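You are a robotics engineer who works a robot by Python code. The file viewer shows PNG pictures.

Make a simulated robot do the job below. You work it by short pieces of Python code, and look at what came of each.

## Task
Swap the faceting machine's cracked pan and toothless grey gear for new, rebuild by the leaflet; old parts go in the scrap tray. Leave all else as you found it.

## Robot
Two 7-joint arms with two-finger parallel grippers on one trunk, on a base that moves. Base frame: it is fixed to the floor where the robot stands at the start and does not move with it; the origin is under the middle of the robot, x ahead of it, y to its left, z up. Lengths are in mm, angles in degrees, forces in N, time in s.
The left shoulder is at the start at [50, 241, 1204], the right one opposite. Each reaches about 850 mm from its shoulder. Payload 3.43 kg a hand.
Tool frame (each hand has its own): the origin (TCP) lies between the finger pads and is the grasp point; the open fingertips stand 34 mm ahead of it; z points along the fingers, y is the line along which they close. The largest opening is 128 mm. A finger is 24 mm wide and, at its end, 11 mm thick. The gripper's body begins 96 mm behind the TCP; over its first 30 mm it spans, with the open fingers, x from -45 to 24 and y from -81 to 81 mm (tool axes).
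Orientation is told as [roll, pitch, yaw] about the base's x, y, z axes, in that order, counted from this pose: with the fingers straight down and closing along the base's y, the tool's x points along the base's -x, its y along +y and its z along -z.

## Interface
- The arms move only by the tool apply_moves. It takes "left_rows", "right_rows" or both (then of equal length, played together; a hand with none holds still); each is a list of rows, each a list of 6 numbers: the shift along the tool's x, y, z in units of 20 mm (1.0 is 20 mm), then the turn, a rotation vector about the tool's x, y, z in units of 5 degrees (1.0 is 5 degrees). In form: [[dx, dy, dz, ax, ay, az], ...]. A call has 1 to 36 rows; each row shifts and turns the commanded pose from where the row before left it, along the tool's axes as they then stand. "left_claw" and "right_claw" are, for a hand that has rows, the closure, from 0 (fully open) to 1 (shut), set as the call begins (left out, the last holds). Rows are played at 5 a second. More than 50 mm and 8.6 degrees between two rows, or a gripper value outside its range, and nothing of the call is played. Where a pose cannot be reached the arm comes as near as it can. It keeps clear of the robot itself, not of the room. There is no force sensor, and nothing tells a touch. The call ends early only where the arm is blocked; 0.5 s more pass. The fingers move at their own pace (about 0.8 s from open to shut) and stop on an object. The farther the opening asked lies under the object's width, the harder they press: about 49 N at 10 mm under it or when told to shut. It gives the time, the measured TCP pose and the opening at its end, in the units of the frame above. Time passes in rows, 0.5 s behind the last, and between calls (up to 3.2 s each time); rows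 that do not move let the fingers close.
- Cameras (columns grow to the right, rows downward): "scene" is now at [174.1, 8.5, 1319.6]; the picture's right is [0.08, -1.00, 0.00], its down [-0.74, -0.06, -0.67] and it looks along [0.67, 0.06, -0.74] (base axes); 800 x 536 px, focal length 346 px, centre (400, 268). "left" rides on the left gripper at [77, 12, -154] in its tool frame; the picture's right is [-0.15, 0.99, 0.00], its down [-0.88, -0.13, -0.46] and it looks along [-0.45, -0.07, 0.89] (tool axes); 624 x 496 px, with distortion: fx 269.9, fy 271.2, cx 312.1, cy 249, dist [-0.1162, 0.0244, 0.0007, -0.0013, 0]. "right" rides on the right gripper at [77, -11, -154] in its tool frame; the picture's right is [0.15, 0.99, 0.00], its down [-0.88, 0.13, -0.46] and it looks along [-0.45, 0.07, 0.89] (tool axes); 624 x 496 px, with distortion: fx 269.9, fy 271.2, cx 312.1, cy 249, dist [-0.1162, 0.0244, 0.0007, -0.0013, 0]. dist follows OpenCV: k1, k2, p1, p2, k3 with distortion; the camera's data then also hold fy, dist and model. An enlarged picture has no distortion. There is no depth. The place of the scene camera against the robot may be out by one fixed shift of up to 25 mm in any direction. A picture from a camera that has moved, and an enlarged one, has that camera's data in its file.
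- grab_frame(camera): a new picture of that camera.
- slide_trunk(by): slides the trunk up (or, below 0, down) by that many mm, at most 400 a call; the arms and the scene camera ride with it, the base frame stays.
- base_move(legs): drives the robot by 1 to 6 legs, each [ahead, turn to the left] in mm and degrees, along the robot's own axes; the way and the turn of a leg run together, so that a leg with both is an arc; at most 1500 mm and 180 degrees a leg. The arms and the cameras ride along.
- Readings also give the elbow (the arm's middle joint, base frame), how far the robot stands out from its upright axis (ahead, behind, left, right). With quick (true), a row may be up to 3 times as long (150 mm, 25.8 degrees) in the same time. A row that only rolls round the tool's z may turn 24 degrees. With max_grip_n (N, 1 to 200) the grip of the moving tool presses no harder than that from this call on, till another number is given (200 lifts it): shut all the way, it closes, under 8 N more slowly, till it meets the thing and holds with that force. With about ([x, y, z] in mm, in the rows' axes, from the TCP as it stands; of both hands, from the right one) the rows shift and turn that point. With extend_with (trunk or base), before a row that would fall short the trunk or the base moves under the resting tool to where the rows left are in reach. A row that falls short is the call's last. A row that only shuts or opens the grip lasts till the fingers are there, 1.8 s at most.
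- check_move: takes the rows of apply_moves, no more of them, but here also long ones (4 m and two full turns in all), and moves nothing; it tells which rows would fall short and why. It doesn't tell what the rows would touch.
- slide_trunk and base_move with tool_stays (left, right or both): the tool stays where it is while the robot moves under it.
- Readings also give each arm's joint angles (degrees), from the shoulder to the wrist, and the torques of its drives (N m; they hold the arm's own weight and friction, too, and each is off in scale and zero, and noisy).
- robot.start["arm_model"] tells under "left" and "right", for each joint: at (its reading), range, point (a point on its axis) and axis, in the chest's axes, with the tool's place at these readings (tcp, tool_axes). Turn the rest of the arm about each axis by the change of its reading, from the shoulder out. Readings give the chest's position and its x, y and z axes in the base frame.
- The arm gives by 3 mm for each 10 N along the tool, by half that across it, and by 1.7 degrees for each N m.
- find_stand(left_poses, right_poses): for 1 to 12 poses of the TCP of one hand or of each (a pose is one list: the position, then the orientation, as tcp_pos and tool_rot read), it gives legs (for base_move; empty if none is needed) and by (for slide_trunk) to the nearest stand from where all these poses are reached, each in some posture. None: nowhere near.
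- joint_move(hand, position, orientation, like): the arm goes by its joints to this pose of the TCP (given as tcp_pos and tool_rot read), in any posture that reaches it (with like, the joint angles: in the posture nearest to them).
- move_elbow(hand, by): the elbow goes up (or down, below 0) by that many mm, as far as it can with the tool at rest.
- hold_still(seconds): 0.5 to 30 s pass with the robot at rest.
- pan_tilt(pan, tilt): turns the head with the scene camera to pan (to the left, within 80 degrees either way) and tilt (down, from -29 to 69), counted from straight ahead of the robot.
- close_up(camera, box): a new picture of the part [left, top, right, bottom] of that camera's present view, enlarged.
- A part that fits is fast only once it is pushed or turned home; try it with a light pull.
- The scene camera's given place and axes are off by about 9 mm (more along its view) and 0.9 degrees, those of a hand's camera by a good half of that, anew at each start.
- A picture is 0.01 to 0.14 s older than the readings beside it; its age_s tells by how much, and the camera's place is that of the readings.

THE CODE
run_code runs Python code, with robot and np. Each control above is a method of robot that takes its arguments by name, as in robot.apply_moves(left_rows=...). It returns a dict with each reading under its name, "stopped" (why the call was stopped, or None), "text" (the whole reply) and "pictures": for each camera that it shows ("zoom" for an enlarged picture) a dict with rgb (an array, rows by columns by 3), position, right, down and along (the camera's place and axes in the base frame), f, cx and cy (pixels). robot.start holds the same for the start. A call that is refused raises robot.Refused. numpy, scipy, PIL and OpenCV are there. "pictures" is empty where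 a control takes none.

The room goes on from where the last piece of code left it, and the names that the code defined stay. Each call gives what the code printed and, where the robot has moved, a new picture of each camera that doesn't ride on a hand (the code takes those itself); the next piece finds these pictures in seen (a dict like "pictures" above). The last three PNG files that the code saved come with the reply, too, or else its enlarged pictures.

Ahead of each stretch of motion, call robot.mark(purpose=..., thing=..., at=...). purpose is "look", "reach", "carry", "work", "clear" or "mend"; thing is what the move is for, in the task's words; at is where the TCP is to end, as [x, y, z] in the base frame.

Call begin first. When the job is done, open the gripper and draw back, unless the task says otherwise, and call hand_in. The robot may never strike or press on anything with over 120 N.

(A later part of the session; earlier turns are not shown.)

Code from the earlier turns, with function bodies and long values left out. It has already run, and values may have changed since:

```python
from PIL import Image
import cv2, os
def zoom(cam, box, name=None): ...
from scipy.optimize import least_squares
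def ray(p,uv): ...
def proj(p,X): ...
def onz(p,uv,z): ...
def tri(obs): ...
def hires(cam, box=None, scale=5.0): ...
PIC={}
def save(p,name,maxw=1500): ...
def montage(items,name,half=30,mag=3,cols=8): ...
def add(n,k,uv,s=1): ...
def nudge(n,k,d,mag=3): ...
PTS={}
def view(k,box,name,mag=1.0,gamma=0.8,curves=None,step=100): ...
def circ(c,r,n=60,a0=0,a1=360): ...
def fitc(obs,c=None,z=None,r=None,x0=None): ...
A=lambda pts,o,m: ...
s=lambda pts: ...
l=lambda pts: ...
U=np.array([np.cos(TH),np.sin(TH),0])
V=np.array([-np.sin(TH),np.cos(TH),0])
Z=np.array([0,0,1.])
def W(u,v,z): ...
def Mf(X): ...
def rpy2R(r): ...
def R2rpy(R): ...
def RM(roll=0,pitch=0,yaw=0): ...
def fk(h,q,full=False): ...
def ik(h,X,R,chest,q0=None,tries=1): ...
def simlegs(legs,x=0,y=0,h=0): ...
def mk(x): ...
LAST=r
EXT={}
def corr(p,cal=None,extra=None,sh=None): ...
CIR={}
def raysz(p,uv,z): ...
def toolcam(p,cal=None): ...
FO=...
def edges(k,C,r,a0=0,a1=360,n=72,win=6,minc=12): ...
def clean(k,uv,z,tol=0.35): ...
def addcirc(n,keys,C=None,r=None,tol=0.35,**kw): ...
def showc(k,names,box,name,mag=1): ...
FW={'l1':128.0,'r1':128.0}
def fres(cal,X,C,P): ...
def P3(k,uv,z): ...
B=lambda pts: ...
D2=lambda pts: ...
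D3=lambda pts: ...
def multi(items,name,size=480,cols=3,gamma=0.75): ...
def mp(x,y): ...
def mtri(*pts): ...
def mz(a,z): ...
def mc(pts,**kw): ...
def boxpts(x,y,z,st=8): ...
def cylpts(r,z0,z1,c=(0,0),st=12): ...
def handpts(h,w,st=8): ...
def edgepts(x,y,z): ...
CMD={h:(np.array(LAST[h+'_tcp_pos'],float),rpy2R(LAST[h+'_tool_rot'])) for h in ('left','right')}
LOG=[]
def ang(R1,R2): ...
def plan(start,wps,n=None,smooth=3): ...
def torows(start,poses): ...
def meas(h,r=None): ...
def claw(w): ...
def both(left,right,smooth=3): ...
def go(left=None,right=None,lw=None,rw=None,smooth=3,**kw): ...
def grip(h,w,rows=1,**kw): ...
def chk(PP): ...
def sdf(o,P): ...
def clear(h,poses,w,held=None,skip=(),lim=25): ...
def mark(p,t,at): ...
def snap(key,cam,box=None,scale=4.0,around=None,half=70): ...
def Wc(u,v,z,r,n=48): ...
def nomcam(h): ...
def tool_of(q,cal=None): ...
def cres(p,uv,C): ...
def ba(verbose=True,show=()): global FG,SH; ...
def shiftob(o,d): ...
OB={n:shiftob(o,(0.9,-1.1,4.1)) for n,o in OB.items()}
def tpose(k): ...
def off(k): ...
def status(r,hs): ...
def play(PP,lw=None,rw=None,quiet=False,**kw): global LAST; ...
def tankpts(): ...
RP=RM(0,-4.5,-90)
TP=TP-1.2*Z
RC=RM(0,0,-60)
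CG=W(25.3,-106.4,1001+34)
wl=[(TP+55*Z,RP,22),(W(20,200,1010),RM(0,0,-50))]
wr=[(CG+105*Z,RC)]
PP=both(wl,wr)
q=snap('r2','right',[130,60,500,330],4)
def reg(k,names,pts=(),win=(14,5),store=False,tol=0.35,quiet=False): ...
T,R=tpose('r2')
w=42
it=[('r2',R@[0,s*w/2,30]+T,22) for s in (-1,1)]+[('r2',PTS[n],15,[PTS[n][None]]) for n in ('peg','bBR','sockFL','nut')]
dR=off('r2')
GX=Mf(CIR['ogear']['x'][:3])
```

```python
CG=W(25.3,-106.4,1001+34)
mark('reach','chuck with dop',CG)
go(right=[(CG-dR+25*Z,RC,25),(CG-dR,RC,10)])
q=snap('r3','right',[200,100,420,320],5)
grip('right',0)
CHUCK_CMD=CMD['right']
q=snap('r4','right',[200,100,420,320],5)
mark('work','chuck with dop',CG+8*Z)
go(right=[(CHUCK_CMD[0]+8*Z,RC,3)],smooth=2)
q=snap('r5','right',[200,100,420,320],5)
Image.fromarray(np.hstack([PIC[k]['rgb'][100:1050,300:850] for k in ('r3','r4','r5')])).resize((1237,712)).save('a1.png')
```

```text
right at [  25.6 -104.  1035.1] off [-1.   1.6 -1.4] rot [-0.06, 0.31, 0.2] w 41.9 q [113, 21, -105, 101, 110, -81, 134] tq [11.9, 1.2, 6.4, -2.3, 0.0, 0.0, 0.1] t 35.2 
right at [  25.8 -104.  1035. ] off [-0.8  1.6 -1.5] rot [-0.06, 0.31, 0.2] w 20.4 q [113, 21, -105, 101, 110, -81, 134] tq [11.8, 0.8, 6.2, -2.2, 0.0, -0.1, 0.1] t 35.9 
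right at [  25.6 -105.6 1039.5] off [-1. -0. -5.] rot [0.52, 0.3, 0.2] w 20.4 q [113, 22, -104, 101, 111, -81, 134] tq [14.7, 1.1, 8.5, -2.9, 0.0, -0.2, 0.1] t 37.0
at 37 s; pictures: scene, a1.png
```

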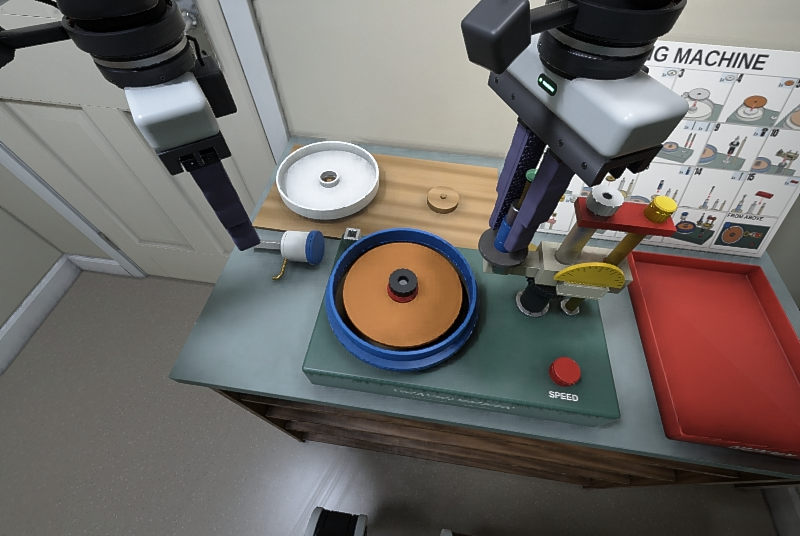

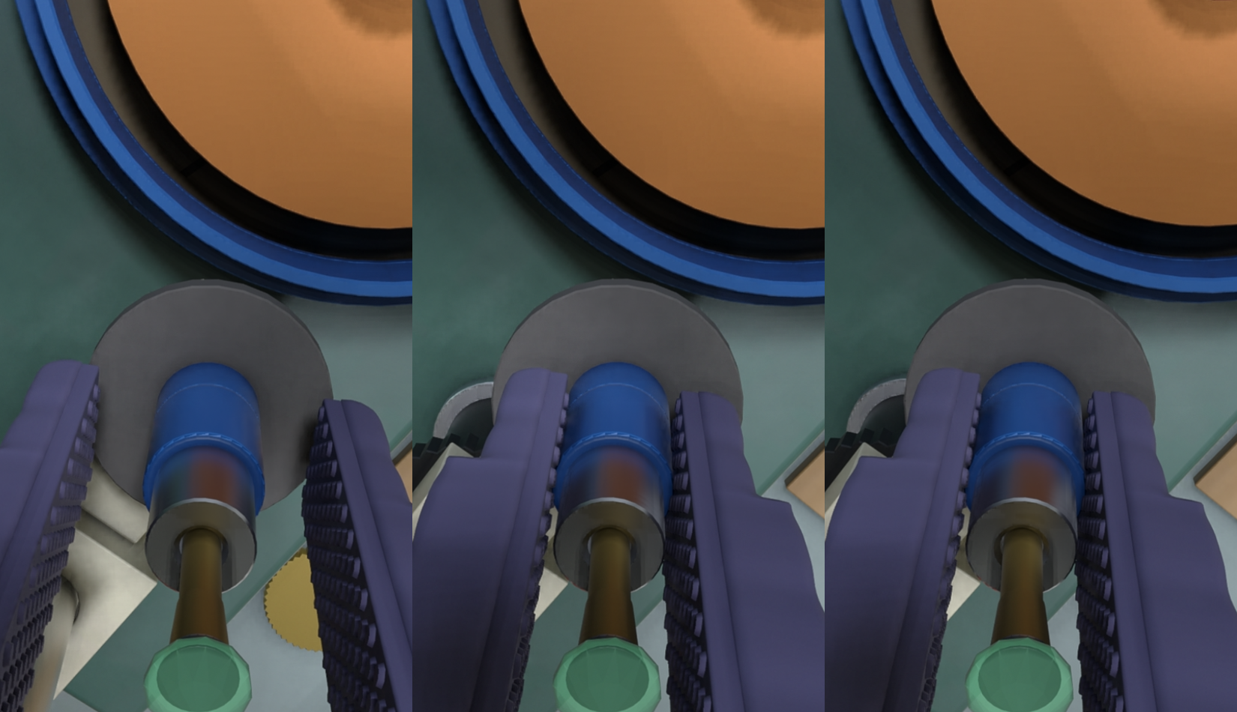

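```python
def force(h,r1,r0):
    """external force on the hand (machine frame) from the change of joint torques"""
    X,Rt,P,Ax=fk(h,r1[h+'_joint angles'],True); J=np.array([np.cross(a,(X-p)/1000) for a,p in zip(Ax,P)])
    dt=np.array(r1[h+'_joint torques'])-np.array(r0[h+'_joint torques'])
    return -np.linalg.lstsq(J,dt,rcond=None)[0]
print(force('right',LOG[-1][1],LOG[-2][1]))
q=snap('s3','scene',[470,170,700,400],5); print(q['position']-PIC['s1']['position'])
a=PIC['s1']; M=np.array([[1,0,q['cx']-a['cx']],[0,1,q['cy']-a['cy']]],float); b=cv2.warpAffine(a['rgb'],M,q['rgb'].shape[1::-1])
g=lambda x:cv2.cvtColor(x,cv2.COLOR_RGB2GRAY)
Image.fromarray(np.hstack([q['rgb'],np.dstack([g(b),g(q['rgb']),g(q['rgb'])])])).resize((1600,800)).save('a1.png')
```

```text
[ 0.2 -0.2 -7.7]
[ 0.4 -0.2 -0.2]
at 37 s; pictures: a1.png
```

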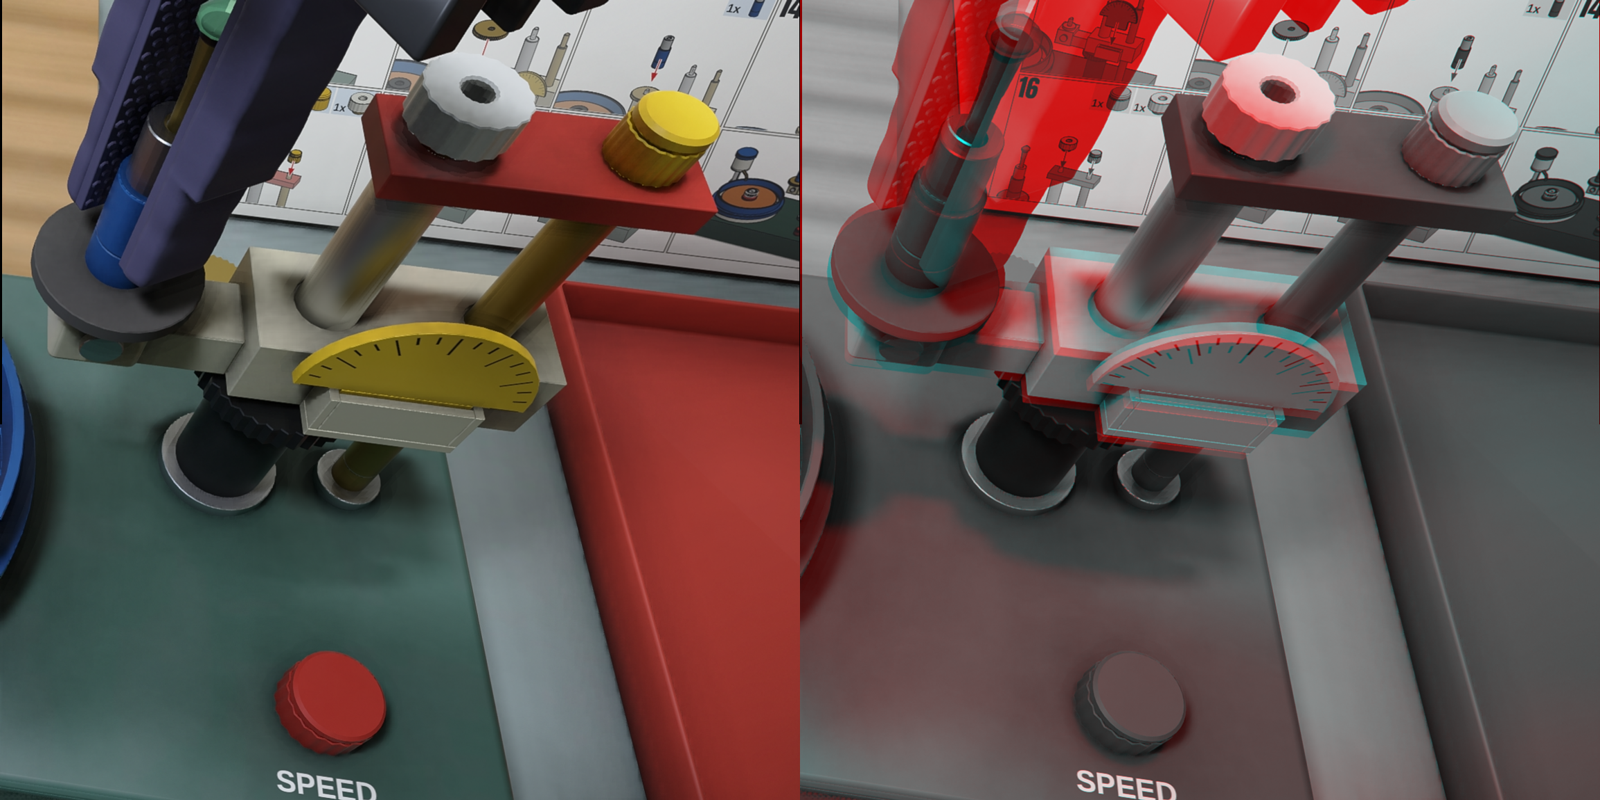

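```python
RH=RM(0,-62,-90); HG=W(25.3,-107,962.5)+12*RH[:,0]-34*RH[:,2]; print(Mf(HG))
dL=np.array([-0.3,-1.0,1.3])
wl=[(W(25,90,1030),RM(0,-45,-80)),(HG-dL-45*RH[:,2],RH)]
PP=both(wl,[(CHUCK_CMD[0],RC)]); 
PP['right']=plan(CMD['right'],[(CHUCK_CMD[0],RC,2.5)]); PP['right']+=[PP['right'][-1]]*(len(PP['left'])-len(PP['right']))
chk({'left':plan(CMD['left'],wl+[(HG-dL,RH)])}); clear('left',plan(CMD['left'],wl+[(HG,RH)]),46)
mark('reach','arm head, to hold the carriage down',HG)
play(PP,lw=46)
q=snap('l10','left',[150,60,470,320],4); reg('l10',['lap','ringo','ogear']); dL=off('l10')
view('l10',[0,0,1440,1130],'a1.png',0.8,0.7,[np.array([W(*p) for p in edgepts((12.5,38.1),(-119.5,-93),(948,974))]),Wc(25.2,-106.5,984,27)])
```

```text
[ 25.3 -71.3 967.9]
16 rows: every row is in reach
left clearance [(6.0, 'fing', 'ogear', 15), (8.4, 'fing', 'head', 15), (20.7, 'fing', 'ring', 15), (21.1, 'fing', 'chuck', 15)]
left at [ 24.  -31.6 987.1] off [-1.4 -1.  -0.6] rot [-0.3, 0.05, -0.19] w 45.9 q [46, 46, -55, 109, 106, -53, -50] tq [13.1, 3.4, 4.9, 3.1, 0.5, 0.7, -0.0] t 40.4 
right at [  26.2 -105.  1036.3] off [-0.5  0.5 -0.2] rot [0.12, 0.19, 0.3] w 20.4 q [113, 22, -105, 101, 110, -81, 135] tq [11.8, 0.6, 6.6, -2.2, 0.2, -0.1, 0.1] t 40.4 
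l10 ext [-0.63, -1.67, -0.75, 0.04, 0.08, -0.05] {'lap': (31, 0.3), 'ringo': (23, 0.82), 'ogear': (16, 1.81)}
l10 tool [ 24.  -33.7 988.6] minus cmd [-1.5 -3.2  0.9] rot [-0.37, 0.11, -0.05]
at 40 s; pictures: scene, a1.png
```

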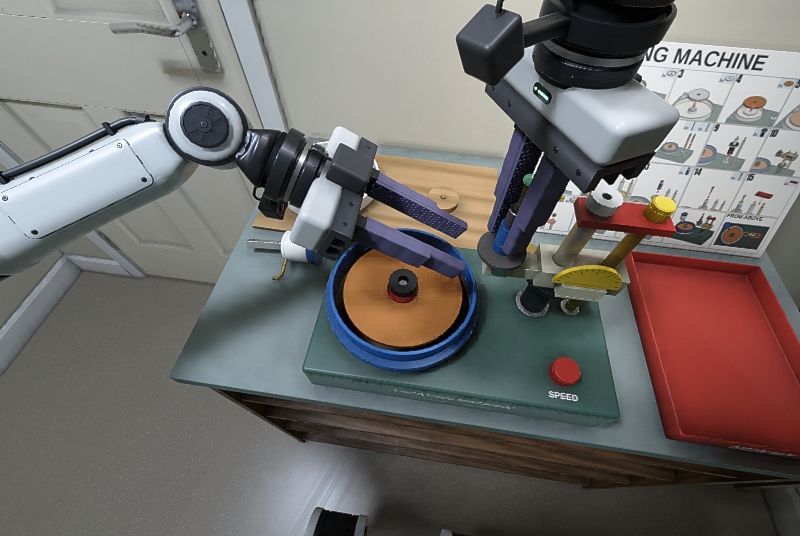

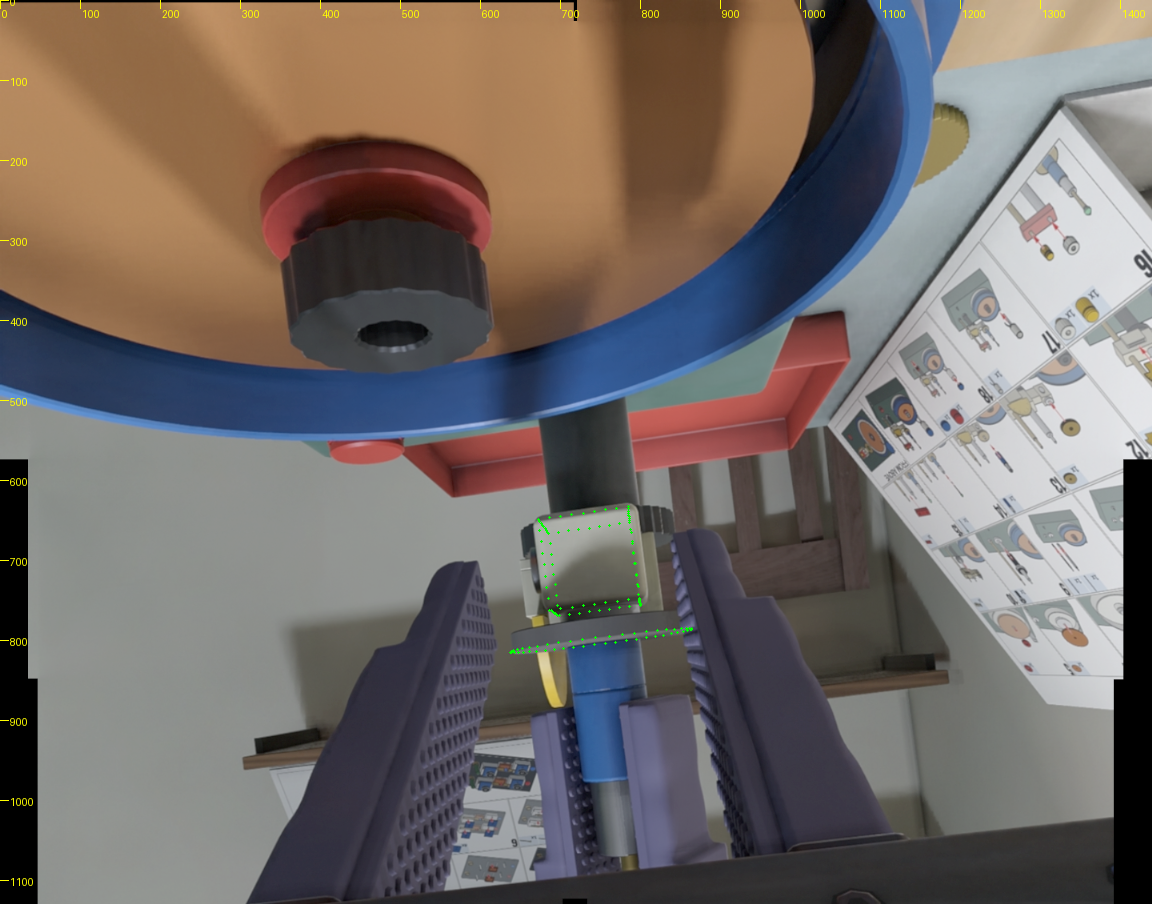

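```python
def Wd(u,v,z): return u*U+v*V+z*Z
go(left=[(HG-Wd(-1.4,-2.2,0.5),RH,14)])
grip('left',0); HEAD_CMD=CMD['left']; r0_=LAST
mark('work','chuck with dop',CG+10*Z)
go(right=[(CHUCK_CMD[0]+10*Z,RC,3)],smooth=2); status(LAST,['left']); print(force('right',LAST,r0_),force('left',LAST,r0_))
q=snap('l11','left',[230,170,400,320],4); save(q,'a1.png')
```

```text
chest [193.7, 294.5, 1202.3]
left at [ 27.1 -71.3 968.2] off [ 0.4 -2.2  0.8] rot [-0.1, -0.05, -0.11] w 45.9 q [48, 40, -60, 107, 101, -49, -47] tq [12.7, 2.2, 4.7, 3.3, 0.4, 0.8, 0.0] t 41.9 
chest [193.7, 294.6, 1202.3]
left at [ 24.9 -69.6 968.4] off [-1.8 -0.4  1. ] rot [-0.1, 0.05, -0.19] w 32.6 q [48, 40, -60, 107, 101, -49, -47] tq [13.4, 2.3, 5.8, 1.8, 0.2, 1.1, -0.0] t 43.1 
chest [194.1, 294.6, 1202.2]
right at [  26.6 -105.2 1038.9] off [-0.   0.4 -7.6] rot [0.09, 0.05, 0.0] w 20.4 q [113, 22, -104, 101, 110, -81, 135] tq [16.0, 1.1, 10.7, -2.2, 1.2, -0.6, 0.1] t 44.3 
left at [ 25.2 -71.2 971.9] off [-1.5 -2.   4.5] rot [-0.1, -0.05, -0.41] w 32.6 q [48, 40, -60, 107, 101, -49, -47] tq [11.6, 4.3, 3.7, 0.3, -0.6, 0.5, 0.1] t 44.3 
[  2.8  -0.1 -12.9] [-0.3 -2.3  5.3]
at 44 s; pictures: scene, a1.png
```

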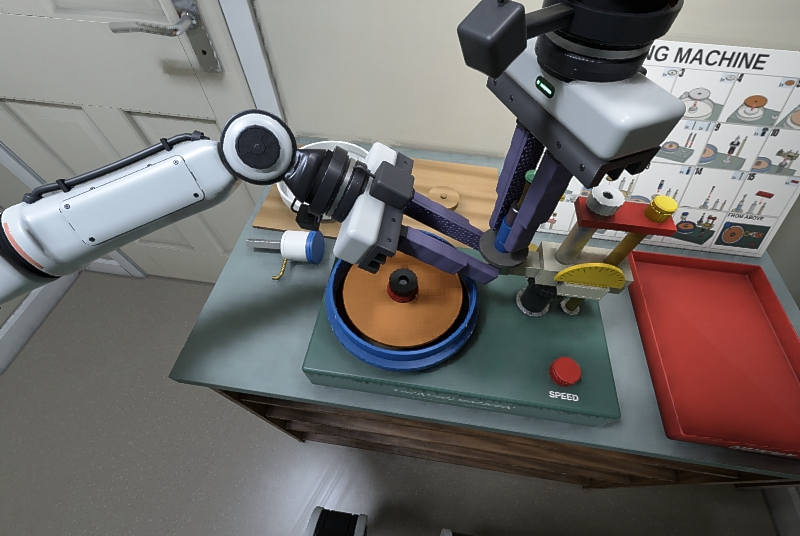

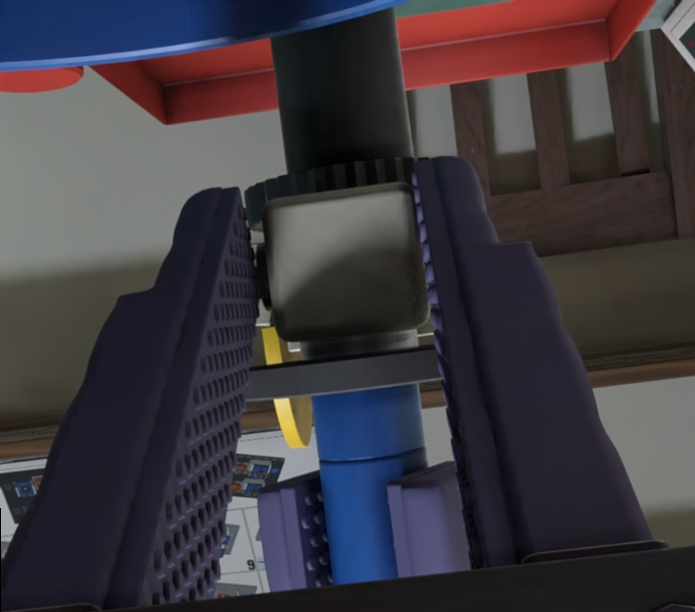

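```python
go(left=[(HEAD_CMD[0]-6*Z,RH,2)],right=[(CHUCK_CMD[0]+15*Z,RC,2)],smooth=2); print(force('right',LAST,r0_),force('left',LAST,r0_))
q=snap('l11','left',[230,170,400,320],4); save(q,'a1.png')
```

```text
chest [194.0, 294.8, 1202.3]
left at [ 25.5 -71.  972.3] off [-1.2 -1.9 10.9] rot [-1.1, -0.4, -0.4] w 32.6 q [47, 40, -59, 107, 102, -49, -48] tq [7.3, 5.5, 0.4, -3.0, -2.0, -0.5, 0.1] t 45.2 
right at [  25.9 -104.4 1039.8] off [ -0.8   1.2 -11.7] rot [-0.09, -0.05, 0.2] w 20.4 q [113, 22, -104, 101, 110, -81, 135] tq [18.5, 2.0, 13.0, -2.6, 1.5, -0.8, 0.1] t 45.2 
[  3.9   0.9 -20.7] [-3.3  1.1 17.1]
at 45 s; pictures: scene, a1.png
```

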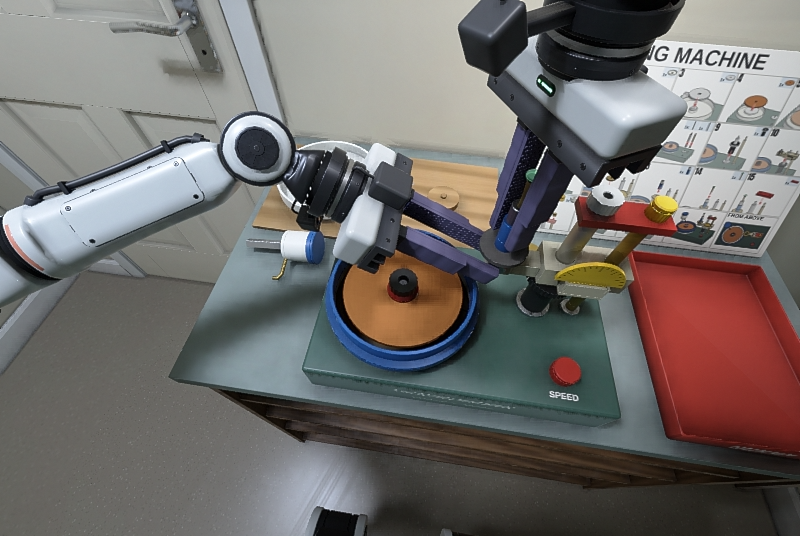

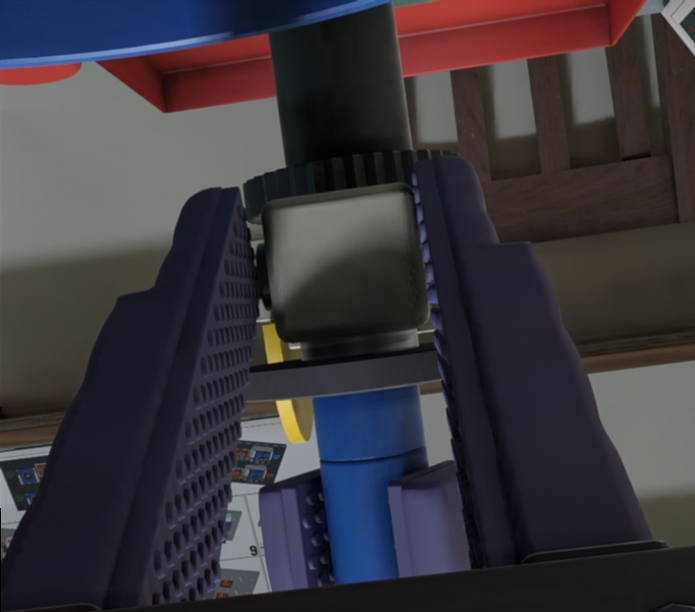

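```python
a=view('s0',[2020,560,2520,760],None,3,0.9); a.save('a1.png')
a=view('s1',[1880,420,2700,900],None,1.8,0.9); a.save('a2.png')
a=view('r1',[0,1250,800,1700],None,1.5,0.9).rotate(180); a.save('a3.png')
```

```text
at 45 s; pictures: a1.png, a2.png, a3.png
```

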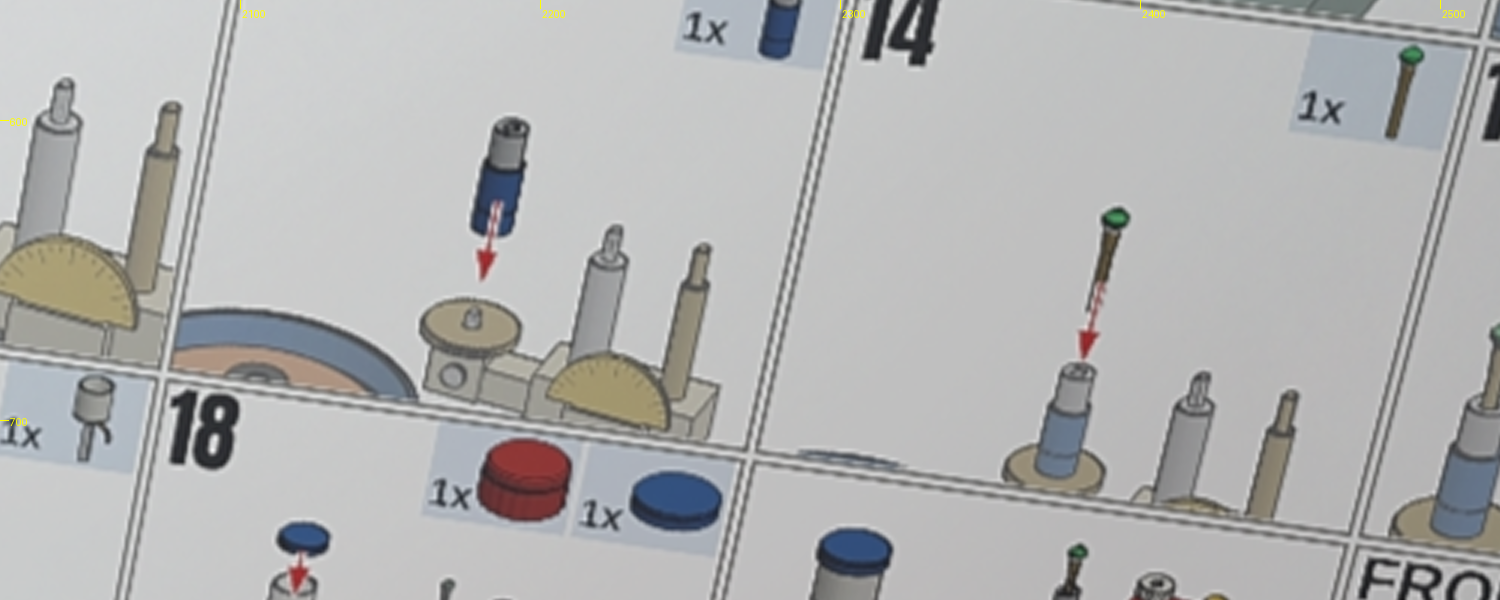

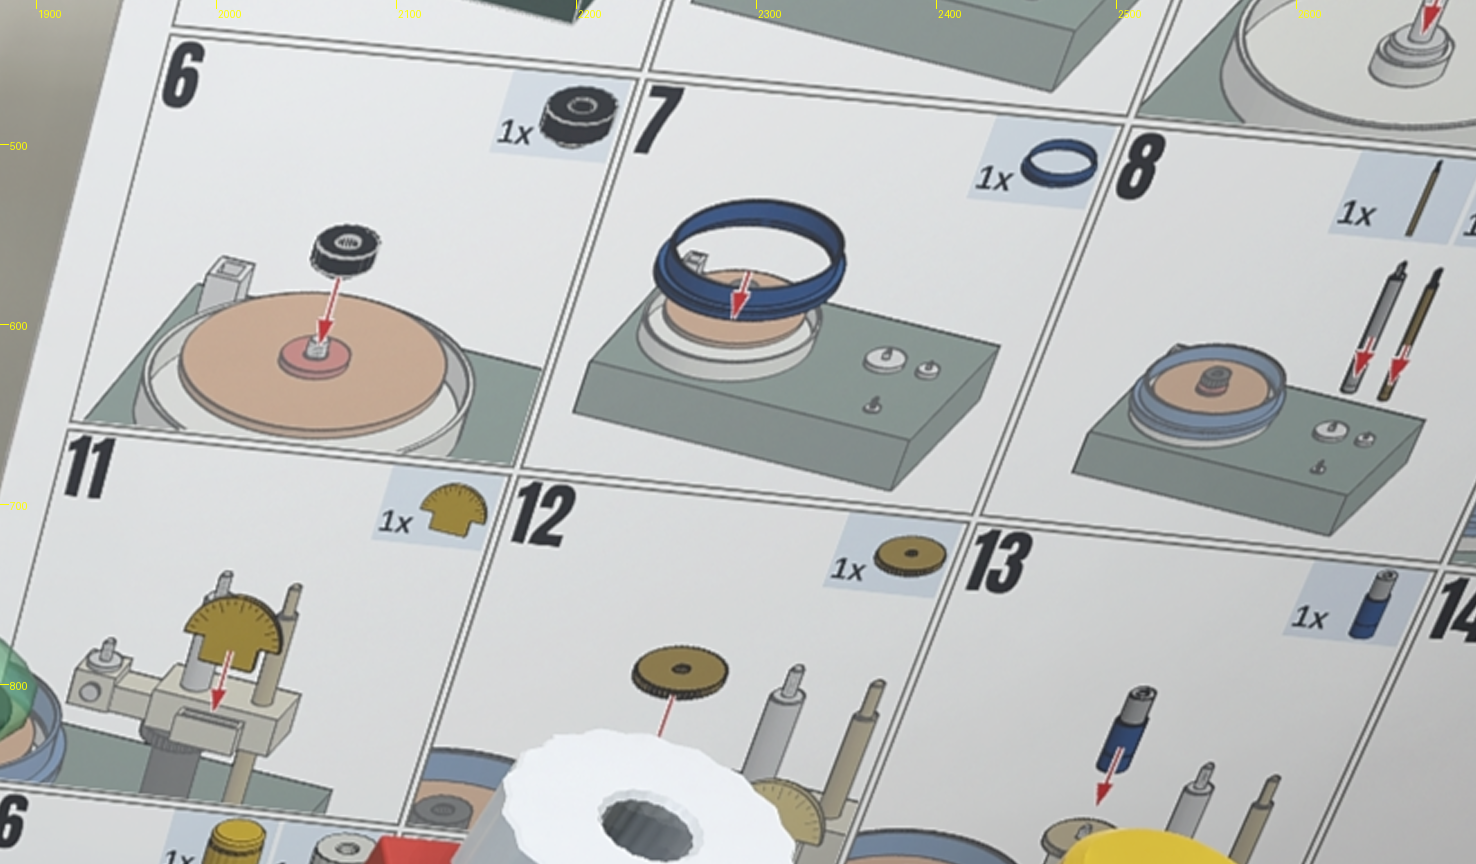

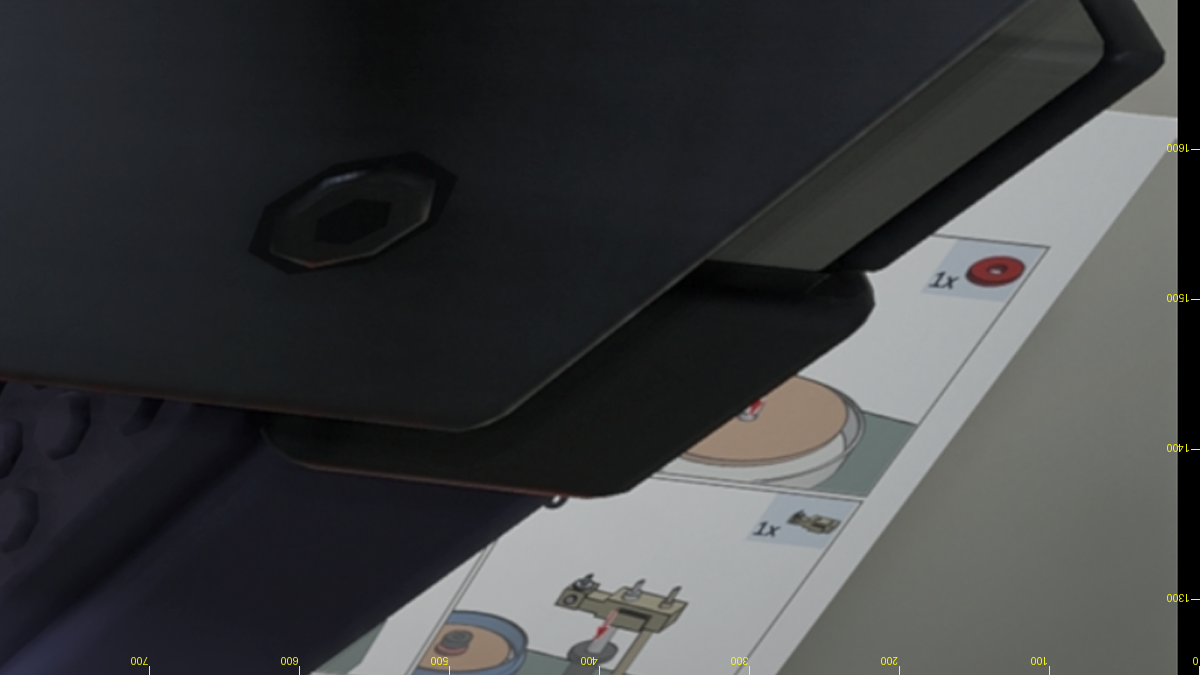

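```python
go(left=[(HEAD_CMD[0]-14*Z,RH,2)],right=[(CHUCK_CMD[0]+21*Z,RC,2)],smooth=2); print(force('right',LAST,r0_),force('left',LAST,r0_))
q=snap('l11','left',[230,170,400,320],4); save(q,'a1.png')
```

```text
left at [ 25.6 -70.9 971.4] off [-1.1 -1.8 18. ] rot [-2.51, -0.54, -0.84] w 32.6 q [46, 40, -58, 106, 103, -49, -51] tq [2.6, 7.2, -4.3, -6.0, -3.9, -1.8, 0.2] t 46.3 
right at [  26.  -104.5 1040. ] off [ -0.6   1.1 -17.5] rot [-0.05, 0.09, 0.3] w 20.5 q [113, 22, -104, 101, 110, -81, 134] tq [22.9, 3.4, 17.3, -4.0, 1.8, -1.3, 0.2] t 46.3 
[  4.8   1.6 -34.4] [-4.4  3.4 30.3]
at 46 s; pictures: scene, a1.png
```

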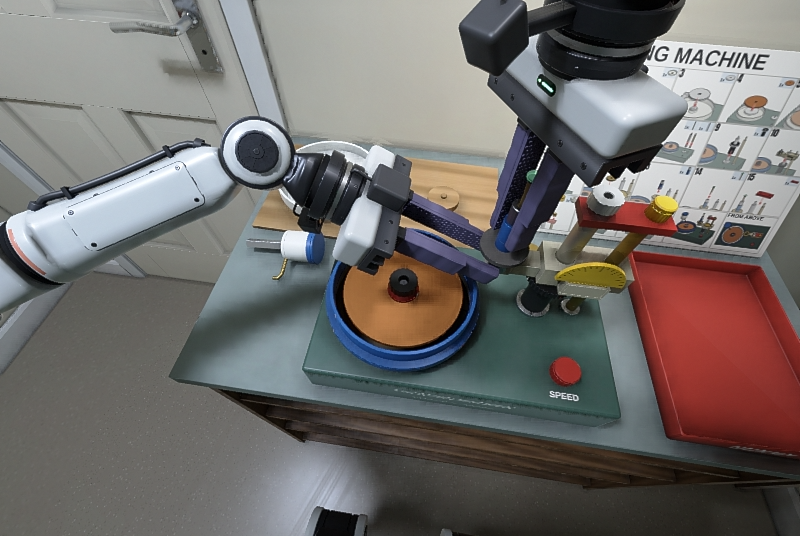

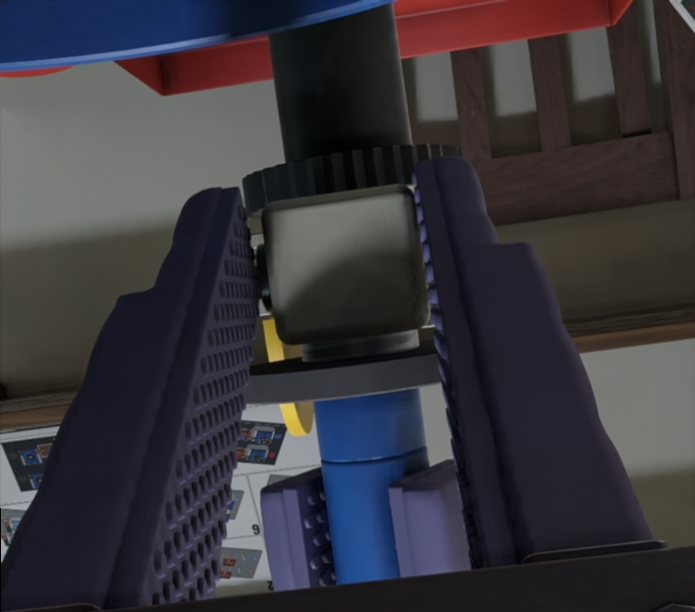

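```python
go(left=[(HEAD_CMD[0]-5*Z,RH,3)],right=[(CHUCK_CMD[0]+7*Z,RC,4)],smooth=2); print(force('right',LAST,r0_),force('left',LAST,r0_))
snap('r6','right',[240,170,390,320],5)
go(right=[(CHUCK_CMD[0]+7*Z,RM(0,0,-45),4,4)],smooth=2); status(LAST,['left']); print(force('right',LAST,r0_),force('left',LAST,r0_), LAST['right_joint torques'])
snap('r7','right',[240,170,390,320],5)
Image.fromarray(np.hstack([PIC[k]['rgb'][:740,:700] for k in ('r6','r7')])).save('a1.png')
```

```text
left at [ 24.2 -71.2 967.9] off [-2.5 -2.1  5.5] rot [-1.3, -0.35, -0.69] w 32.6 q [47, 40, -59, 107, 102, -49, -49] tq [10.9, 4.4, 2.8, -0.0, -1.0, 0.4, 0.3] t 47.8 
right at [  25.9 -104.9 1036.7] off [-0.7  0.7 -6.8] rot [0.4, 0.11, 0.2] w 20.4 q [113, 22, -104, 101, 110, -81, 135] tq [16.2, 1.0, 10.4, -2.0, 1.1, -0.2, 0.3] t 47.8 
[  2.2  -0.5 -12.4] [-0.4 -1.3  7.5]
right at [  26.1 -104.9 1037.1] off [-0.5  0.6 -6.4] rot [-0.07, 0.07, -0.2] w 20.4 q [112, 22, -103, 101, 109, -82, 120] tq [16.3, 1.2, 11.4, -2.3, 0.7, 0.2, 0.1] t 49.1 
left at [ 24.5 -71.2 968.4] off [-2.2 -2.   6. ] rot [-1.1, 0.01, -0.6] w 32.5 q [47, 40, -59, 106, 102, -49, -49] tq [10.2, 4.4, 3.0, 0.3, -0.9, 0.3, 0.1] t 49.1 
[  0.9  -1.9 -13. ] [ 0.5 -1.7  7.4] [16.26, 1.2, 11.4, -2.3, 0.72, 0.24, 0.12]
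at 49 s; pictures: scene, a1.png
```

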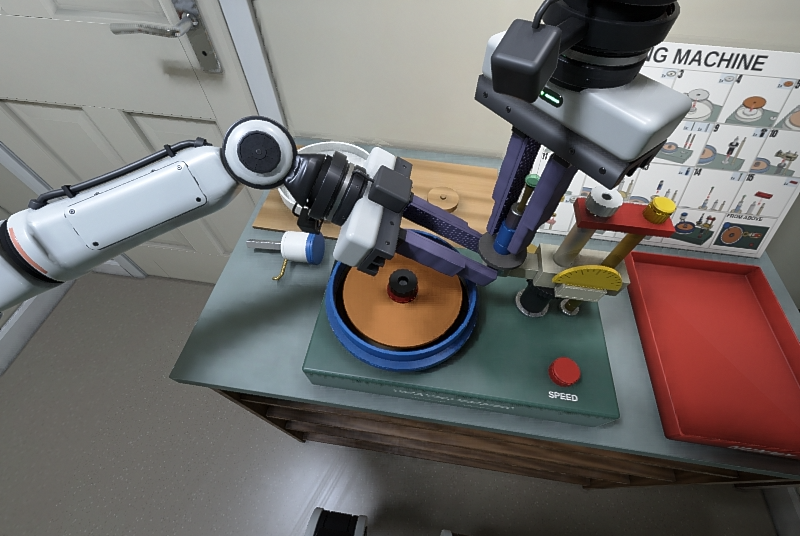

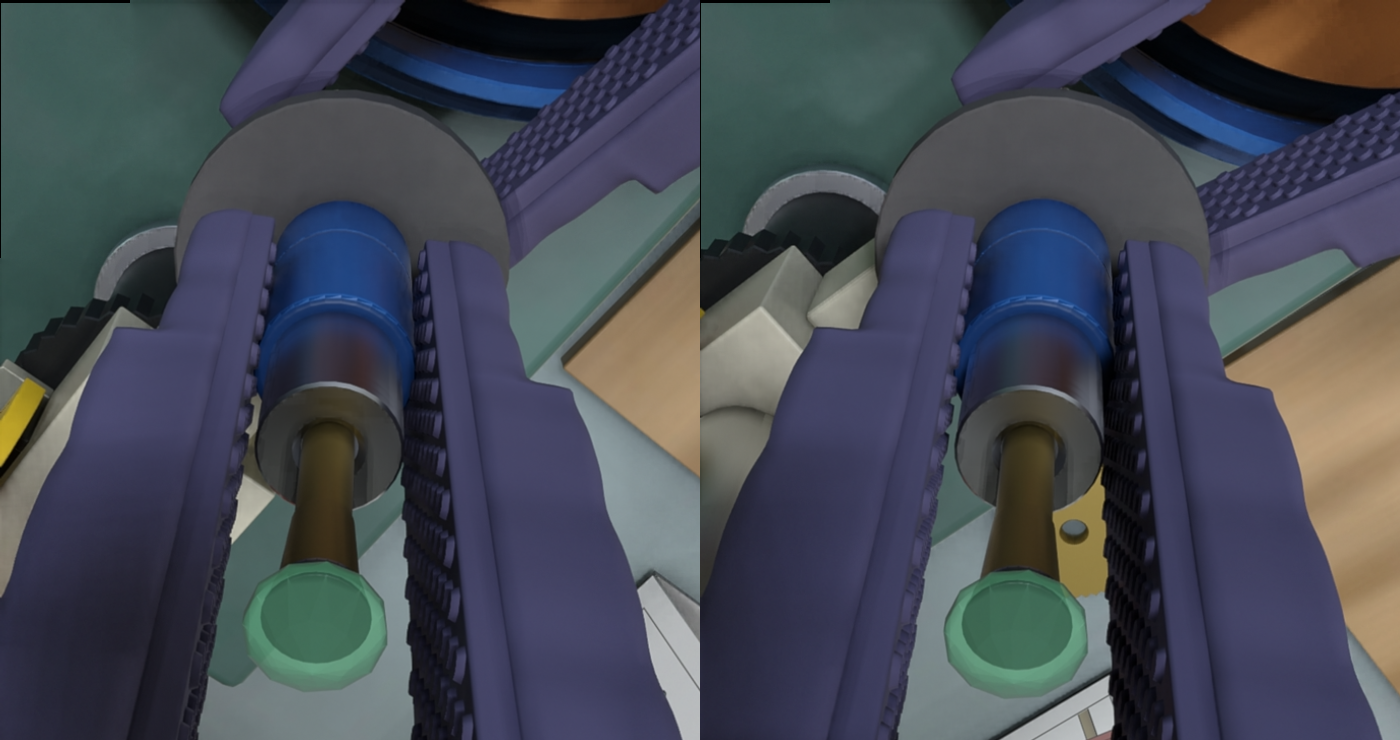

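```python
a=view('r6',[220,340,440,720],None,3,0.6); b=view('r7',[220,340,440,720],None,3,0.6)
Image.fromarray(np.hstack([a,b])).save('a1.png')
for c,r in LOG[-7:]: print(r['time_s'],r['right_joint torques'],r['right_tool_rot'],r['left_tool_rot'])
```

```text
41.9 [11.92, 0.42, 6.49, -2.34, 0.14, -0.11, 0.23] [-0.1, 0.2, -67.2] [0.1, -62.1, -97.7]
43.1 [12.04, 0.63, 6.53, -1.44, 0.58, -0.11, 0.16] [-0.1, 0.1, -67.3] [-0.1, -62.1, -97.6]
44.3 [16.04, 1.06, 10.71, -2.16, 1.22, -0.62, 0.1] [0.0, 0.1, -67.5] [0.1, -62.1, -98.0]
45.2 [18.51, 2.02, 12.97, -2.65, 1.52, -0.84, 0.14] [0.0, -0.1, -67.3] [0.9, -63.1, -98.7]
46.3 [22.91, 3.36, 17.29, -3.99, 1.79, -1.28, 0.16] [-0.1, 0.0, -67.2] [1.3, -64.5, -99.5]
47.8 [16.22, 0.99, 10.42, -2.01, 1.08, -0.2, 0.33] [0.1, 0.4, -67.3] [0.8, -63.3, -98.9]
49.1 [16.26, 1.2, 11.4, -2.3, 0.72, 0.24, 0.12] [-0.1, 0.0, -52.7] [0.0, -63.1, -98.1]
at 49 s; pictures: a1.png
```

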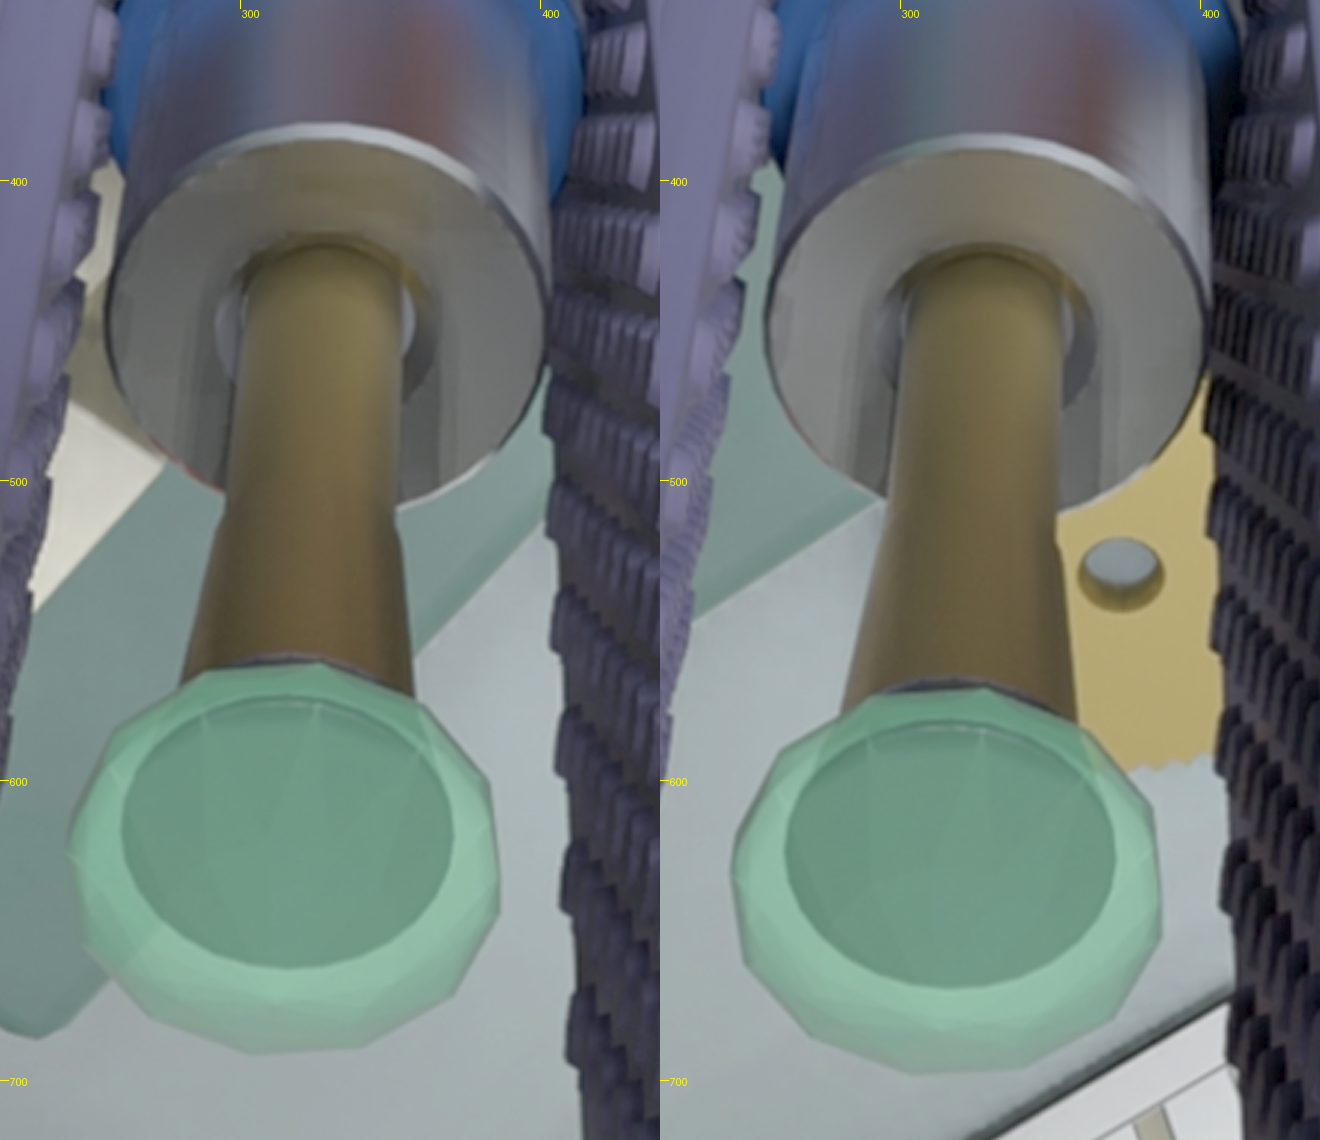

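```python
snap('l12','left',[270,200,375,300],6)
mark('work','chuck with dop',CG+5*Z)
go(right=[(CHUCK_CMD[0]+7*Z,RM(0,0,60),4,8)],smooth=2); status(LAST,['left']); print(force('right',LAST,r0_),force('left',LAST,r0_), LAST['right_joint torques'])
snap('l13','left',[270,200,375,300],6)
Image.fromarray(np.hstack([PIC[k]['rgb'][:600,:620] for k in ('l12','l13')])).save('a1.png')
```

```text
right at [  27.3 -107.7 1038.5] off [ 0.7 -2.1 -5. ] rot [0.12, -0.19, -0.3] w 20.4 q [104, 23, -94, 101, 103, -89, 18] tq [16.0, -0.4, 12.2, -0.9, 1.0, 0.7, 0.1] t 52.5 
left at [ 24.5 -70.8 968. ] off [-2.2 -1.6  5.6] rot [-1.2, -0.18, -0.44] w 32.5 q [47, 40, -59, 106, 102, -49, -49] tq [10.7, 3.8, 2.9, 0.4, -0.9, 0.6, 0.2] t 52.5 
[  3.1  -4.3 -13.4] [-0.2  0.1  7.3] [16.02, -0.37, 12.18, -0.91, 1.03, 0.67, 0.1]
at 53 s; pictures: scene, a1.png
```

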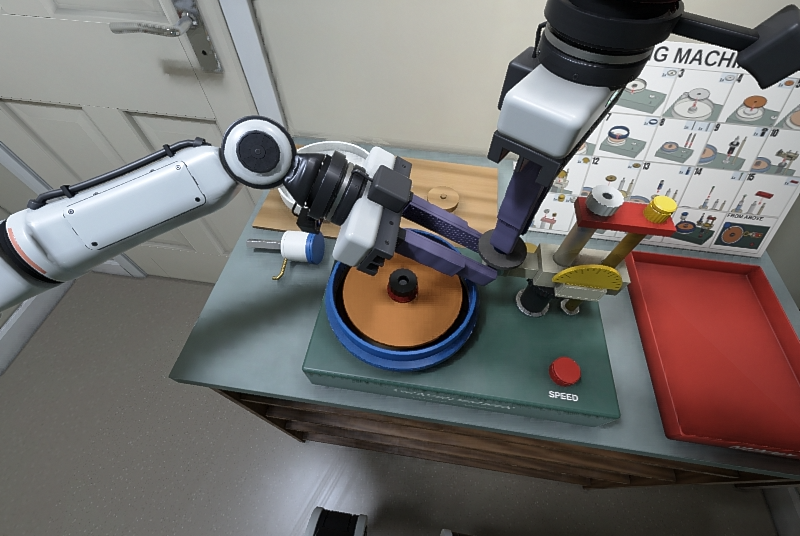

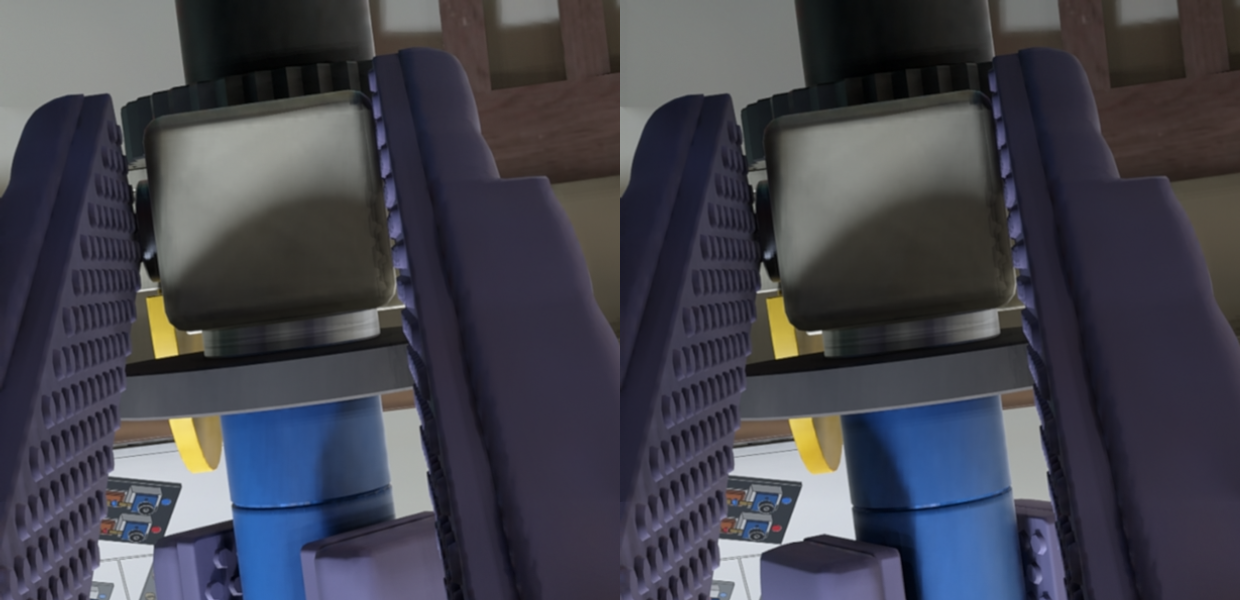

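```python
from scipy.ndimage import gaussian_filter1d as gf
def prof(k,x,y0,y1,w=6): return PIC[k]['rgb'][y0:y1,x-w:x+w].astype(float).mean((1,2))
def edgey(k,x,y0,y1,sg=1):
    g=sg*gf(prof(k,x,y0,y1),1.2,order=1); i=np.argmax(g[2:-2])+2; return round(y0+i+0.5*(g[i-1]-g[i+1])/(g[i-1]-2*g[i]+g[i+1]),2)
for k in ('l12','l13'):
    print(k,'seam',[edgey(k,x,485,525,-1) for x in (245,265,285,310,340,370)],'gear top',[edgey(k,x,395,430,-1) for x in (240,280)],'gear bot',[edgey(k,x,350,385,1) for x in (200,280,350)],'head',[edgey(k,x,85,130,1) for x in (200,280)])
Image.fromarray(np.hstack([np.array(view(k,[190,380,430,560],None,3,0.7)) for k in ('l12','l13')])).save('a1.png')
```

```text
l12 seam [np.float64(506.5), np.float64(507.08), np.float64(506.23), np.float64(503.66), np.float64(496.55), np.float64(489.76)] gear top [np.float64(413.25), np.float64(408.73)] gear bot [np.float64(370.12), np.float64(360.98), np.float64(351.76)] head [np.float64(125.04), np.float64(98.66)]
l13 seam [np.float64(506.84), np.float64(507.48), np.float64(507.43), np.float64(506.6), np.float64(501.78), np.float64(495.12)] gear top [np.float64(412.98), np.float64(408.4)] gear bot [np.float64(369.9), np.float64(360.66), np.float64(351.45)] head [np.float64(124.98), np.float64(98.57)]
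at 53 s; pictures: a1.png
```

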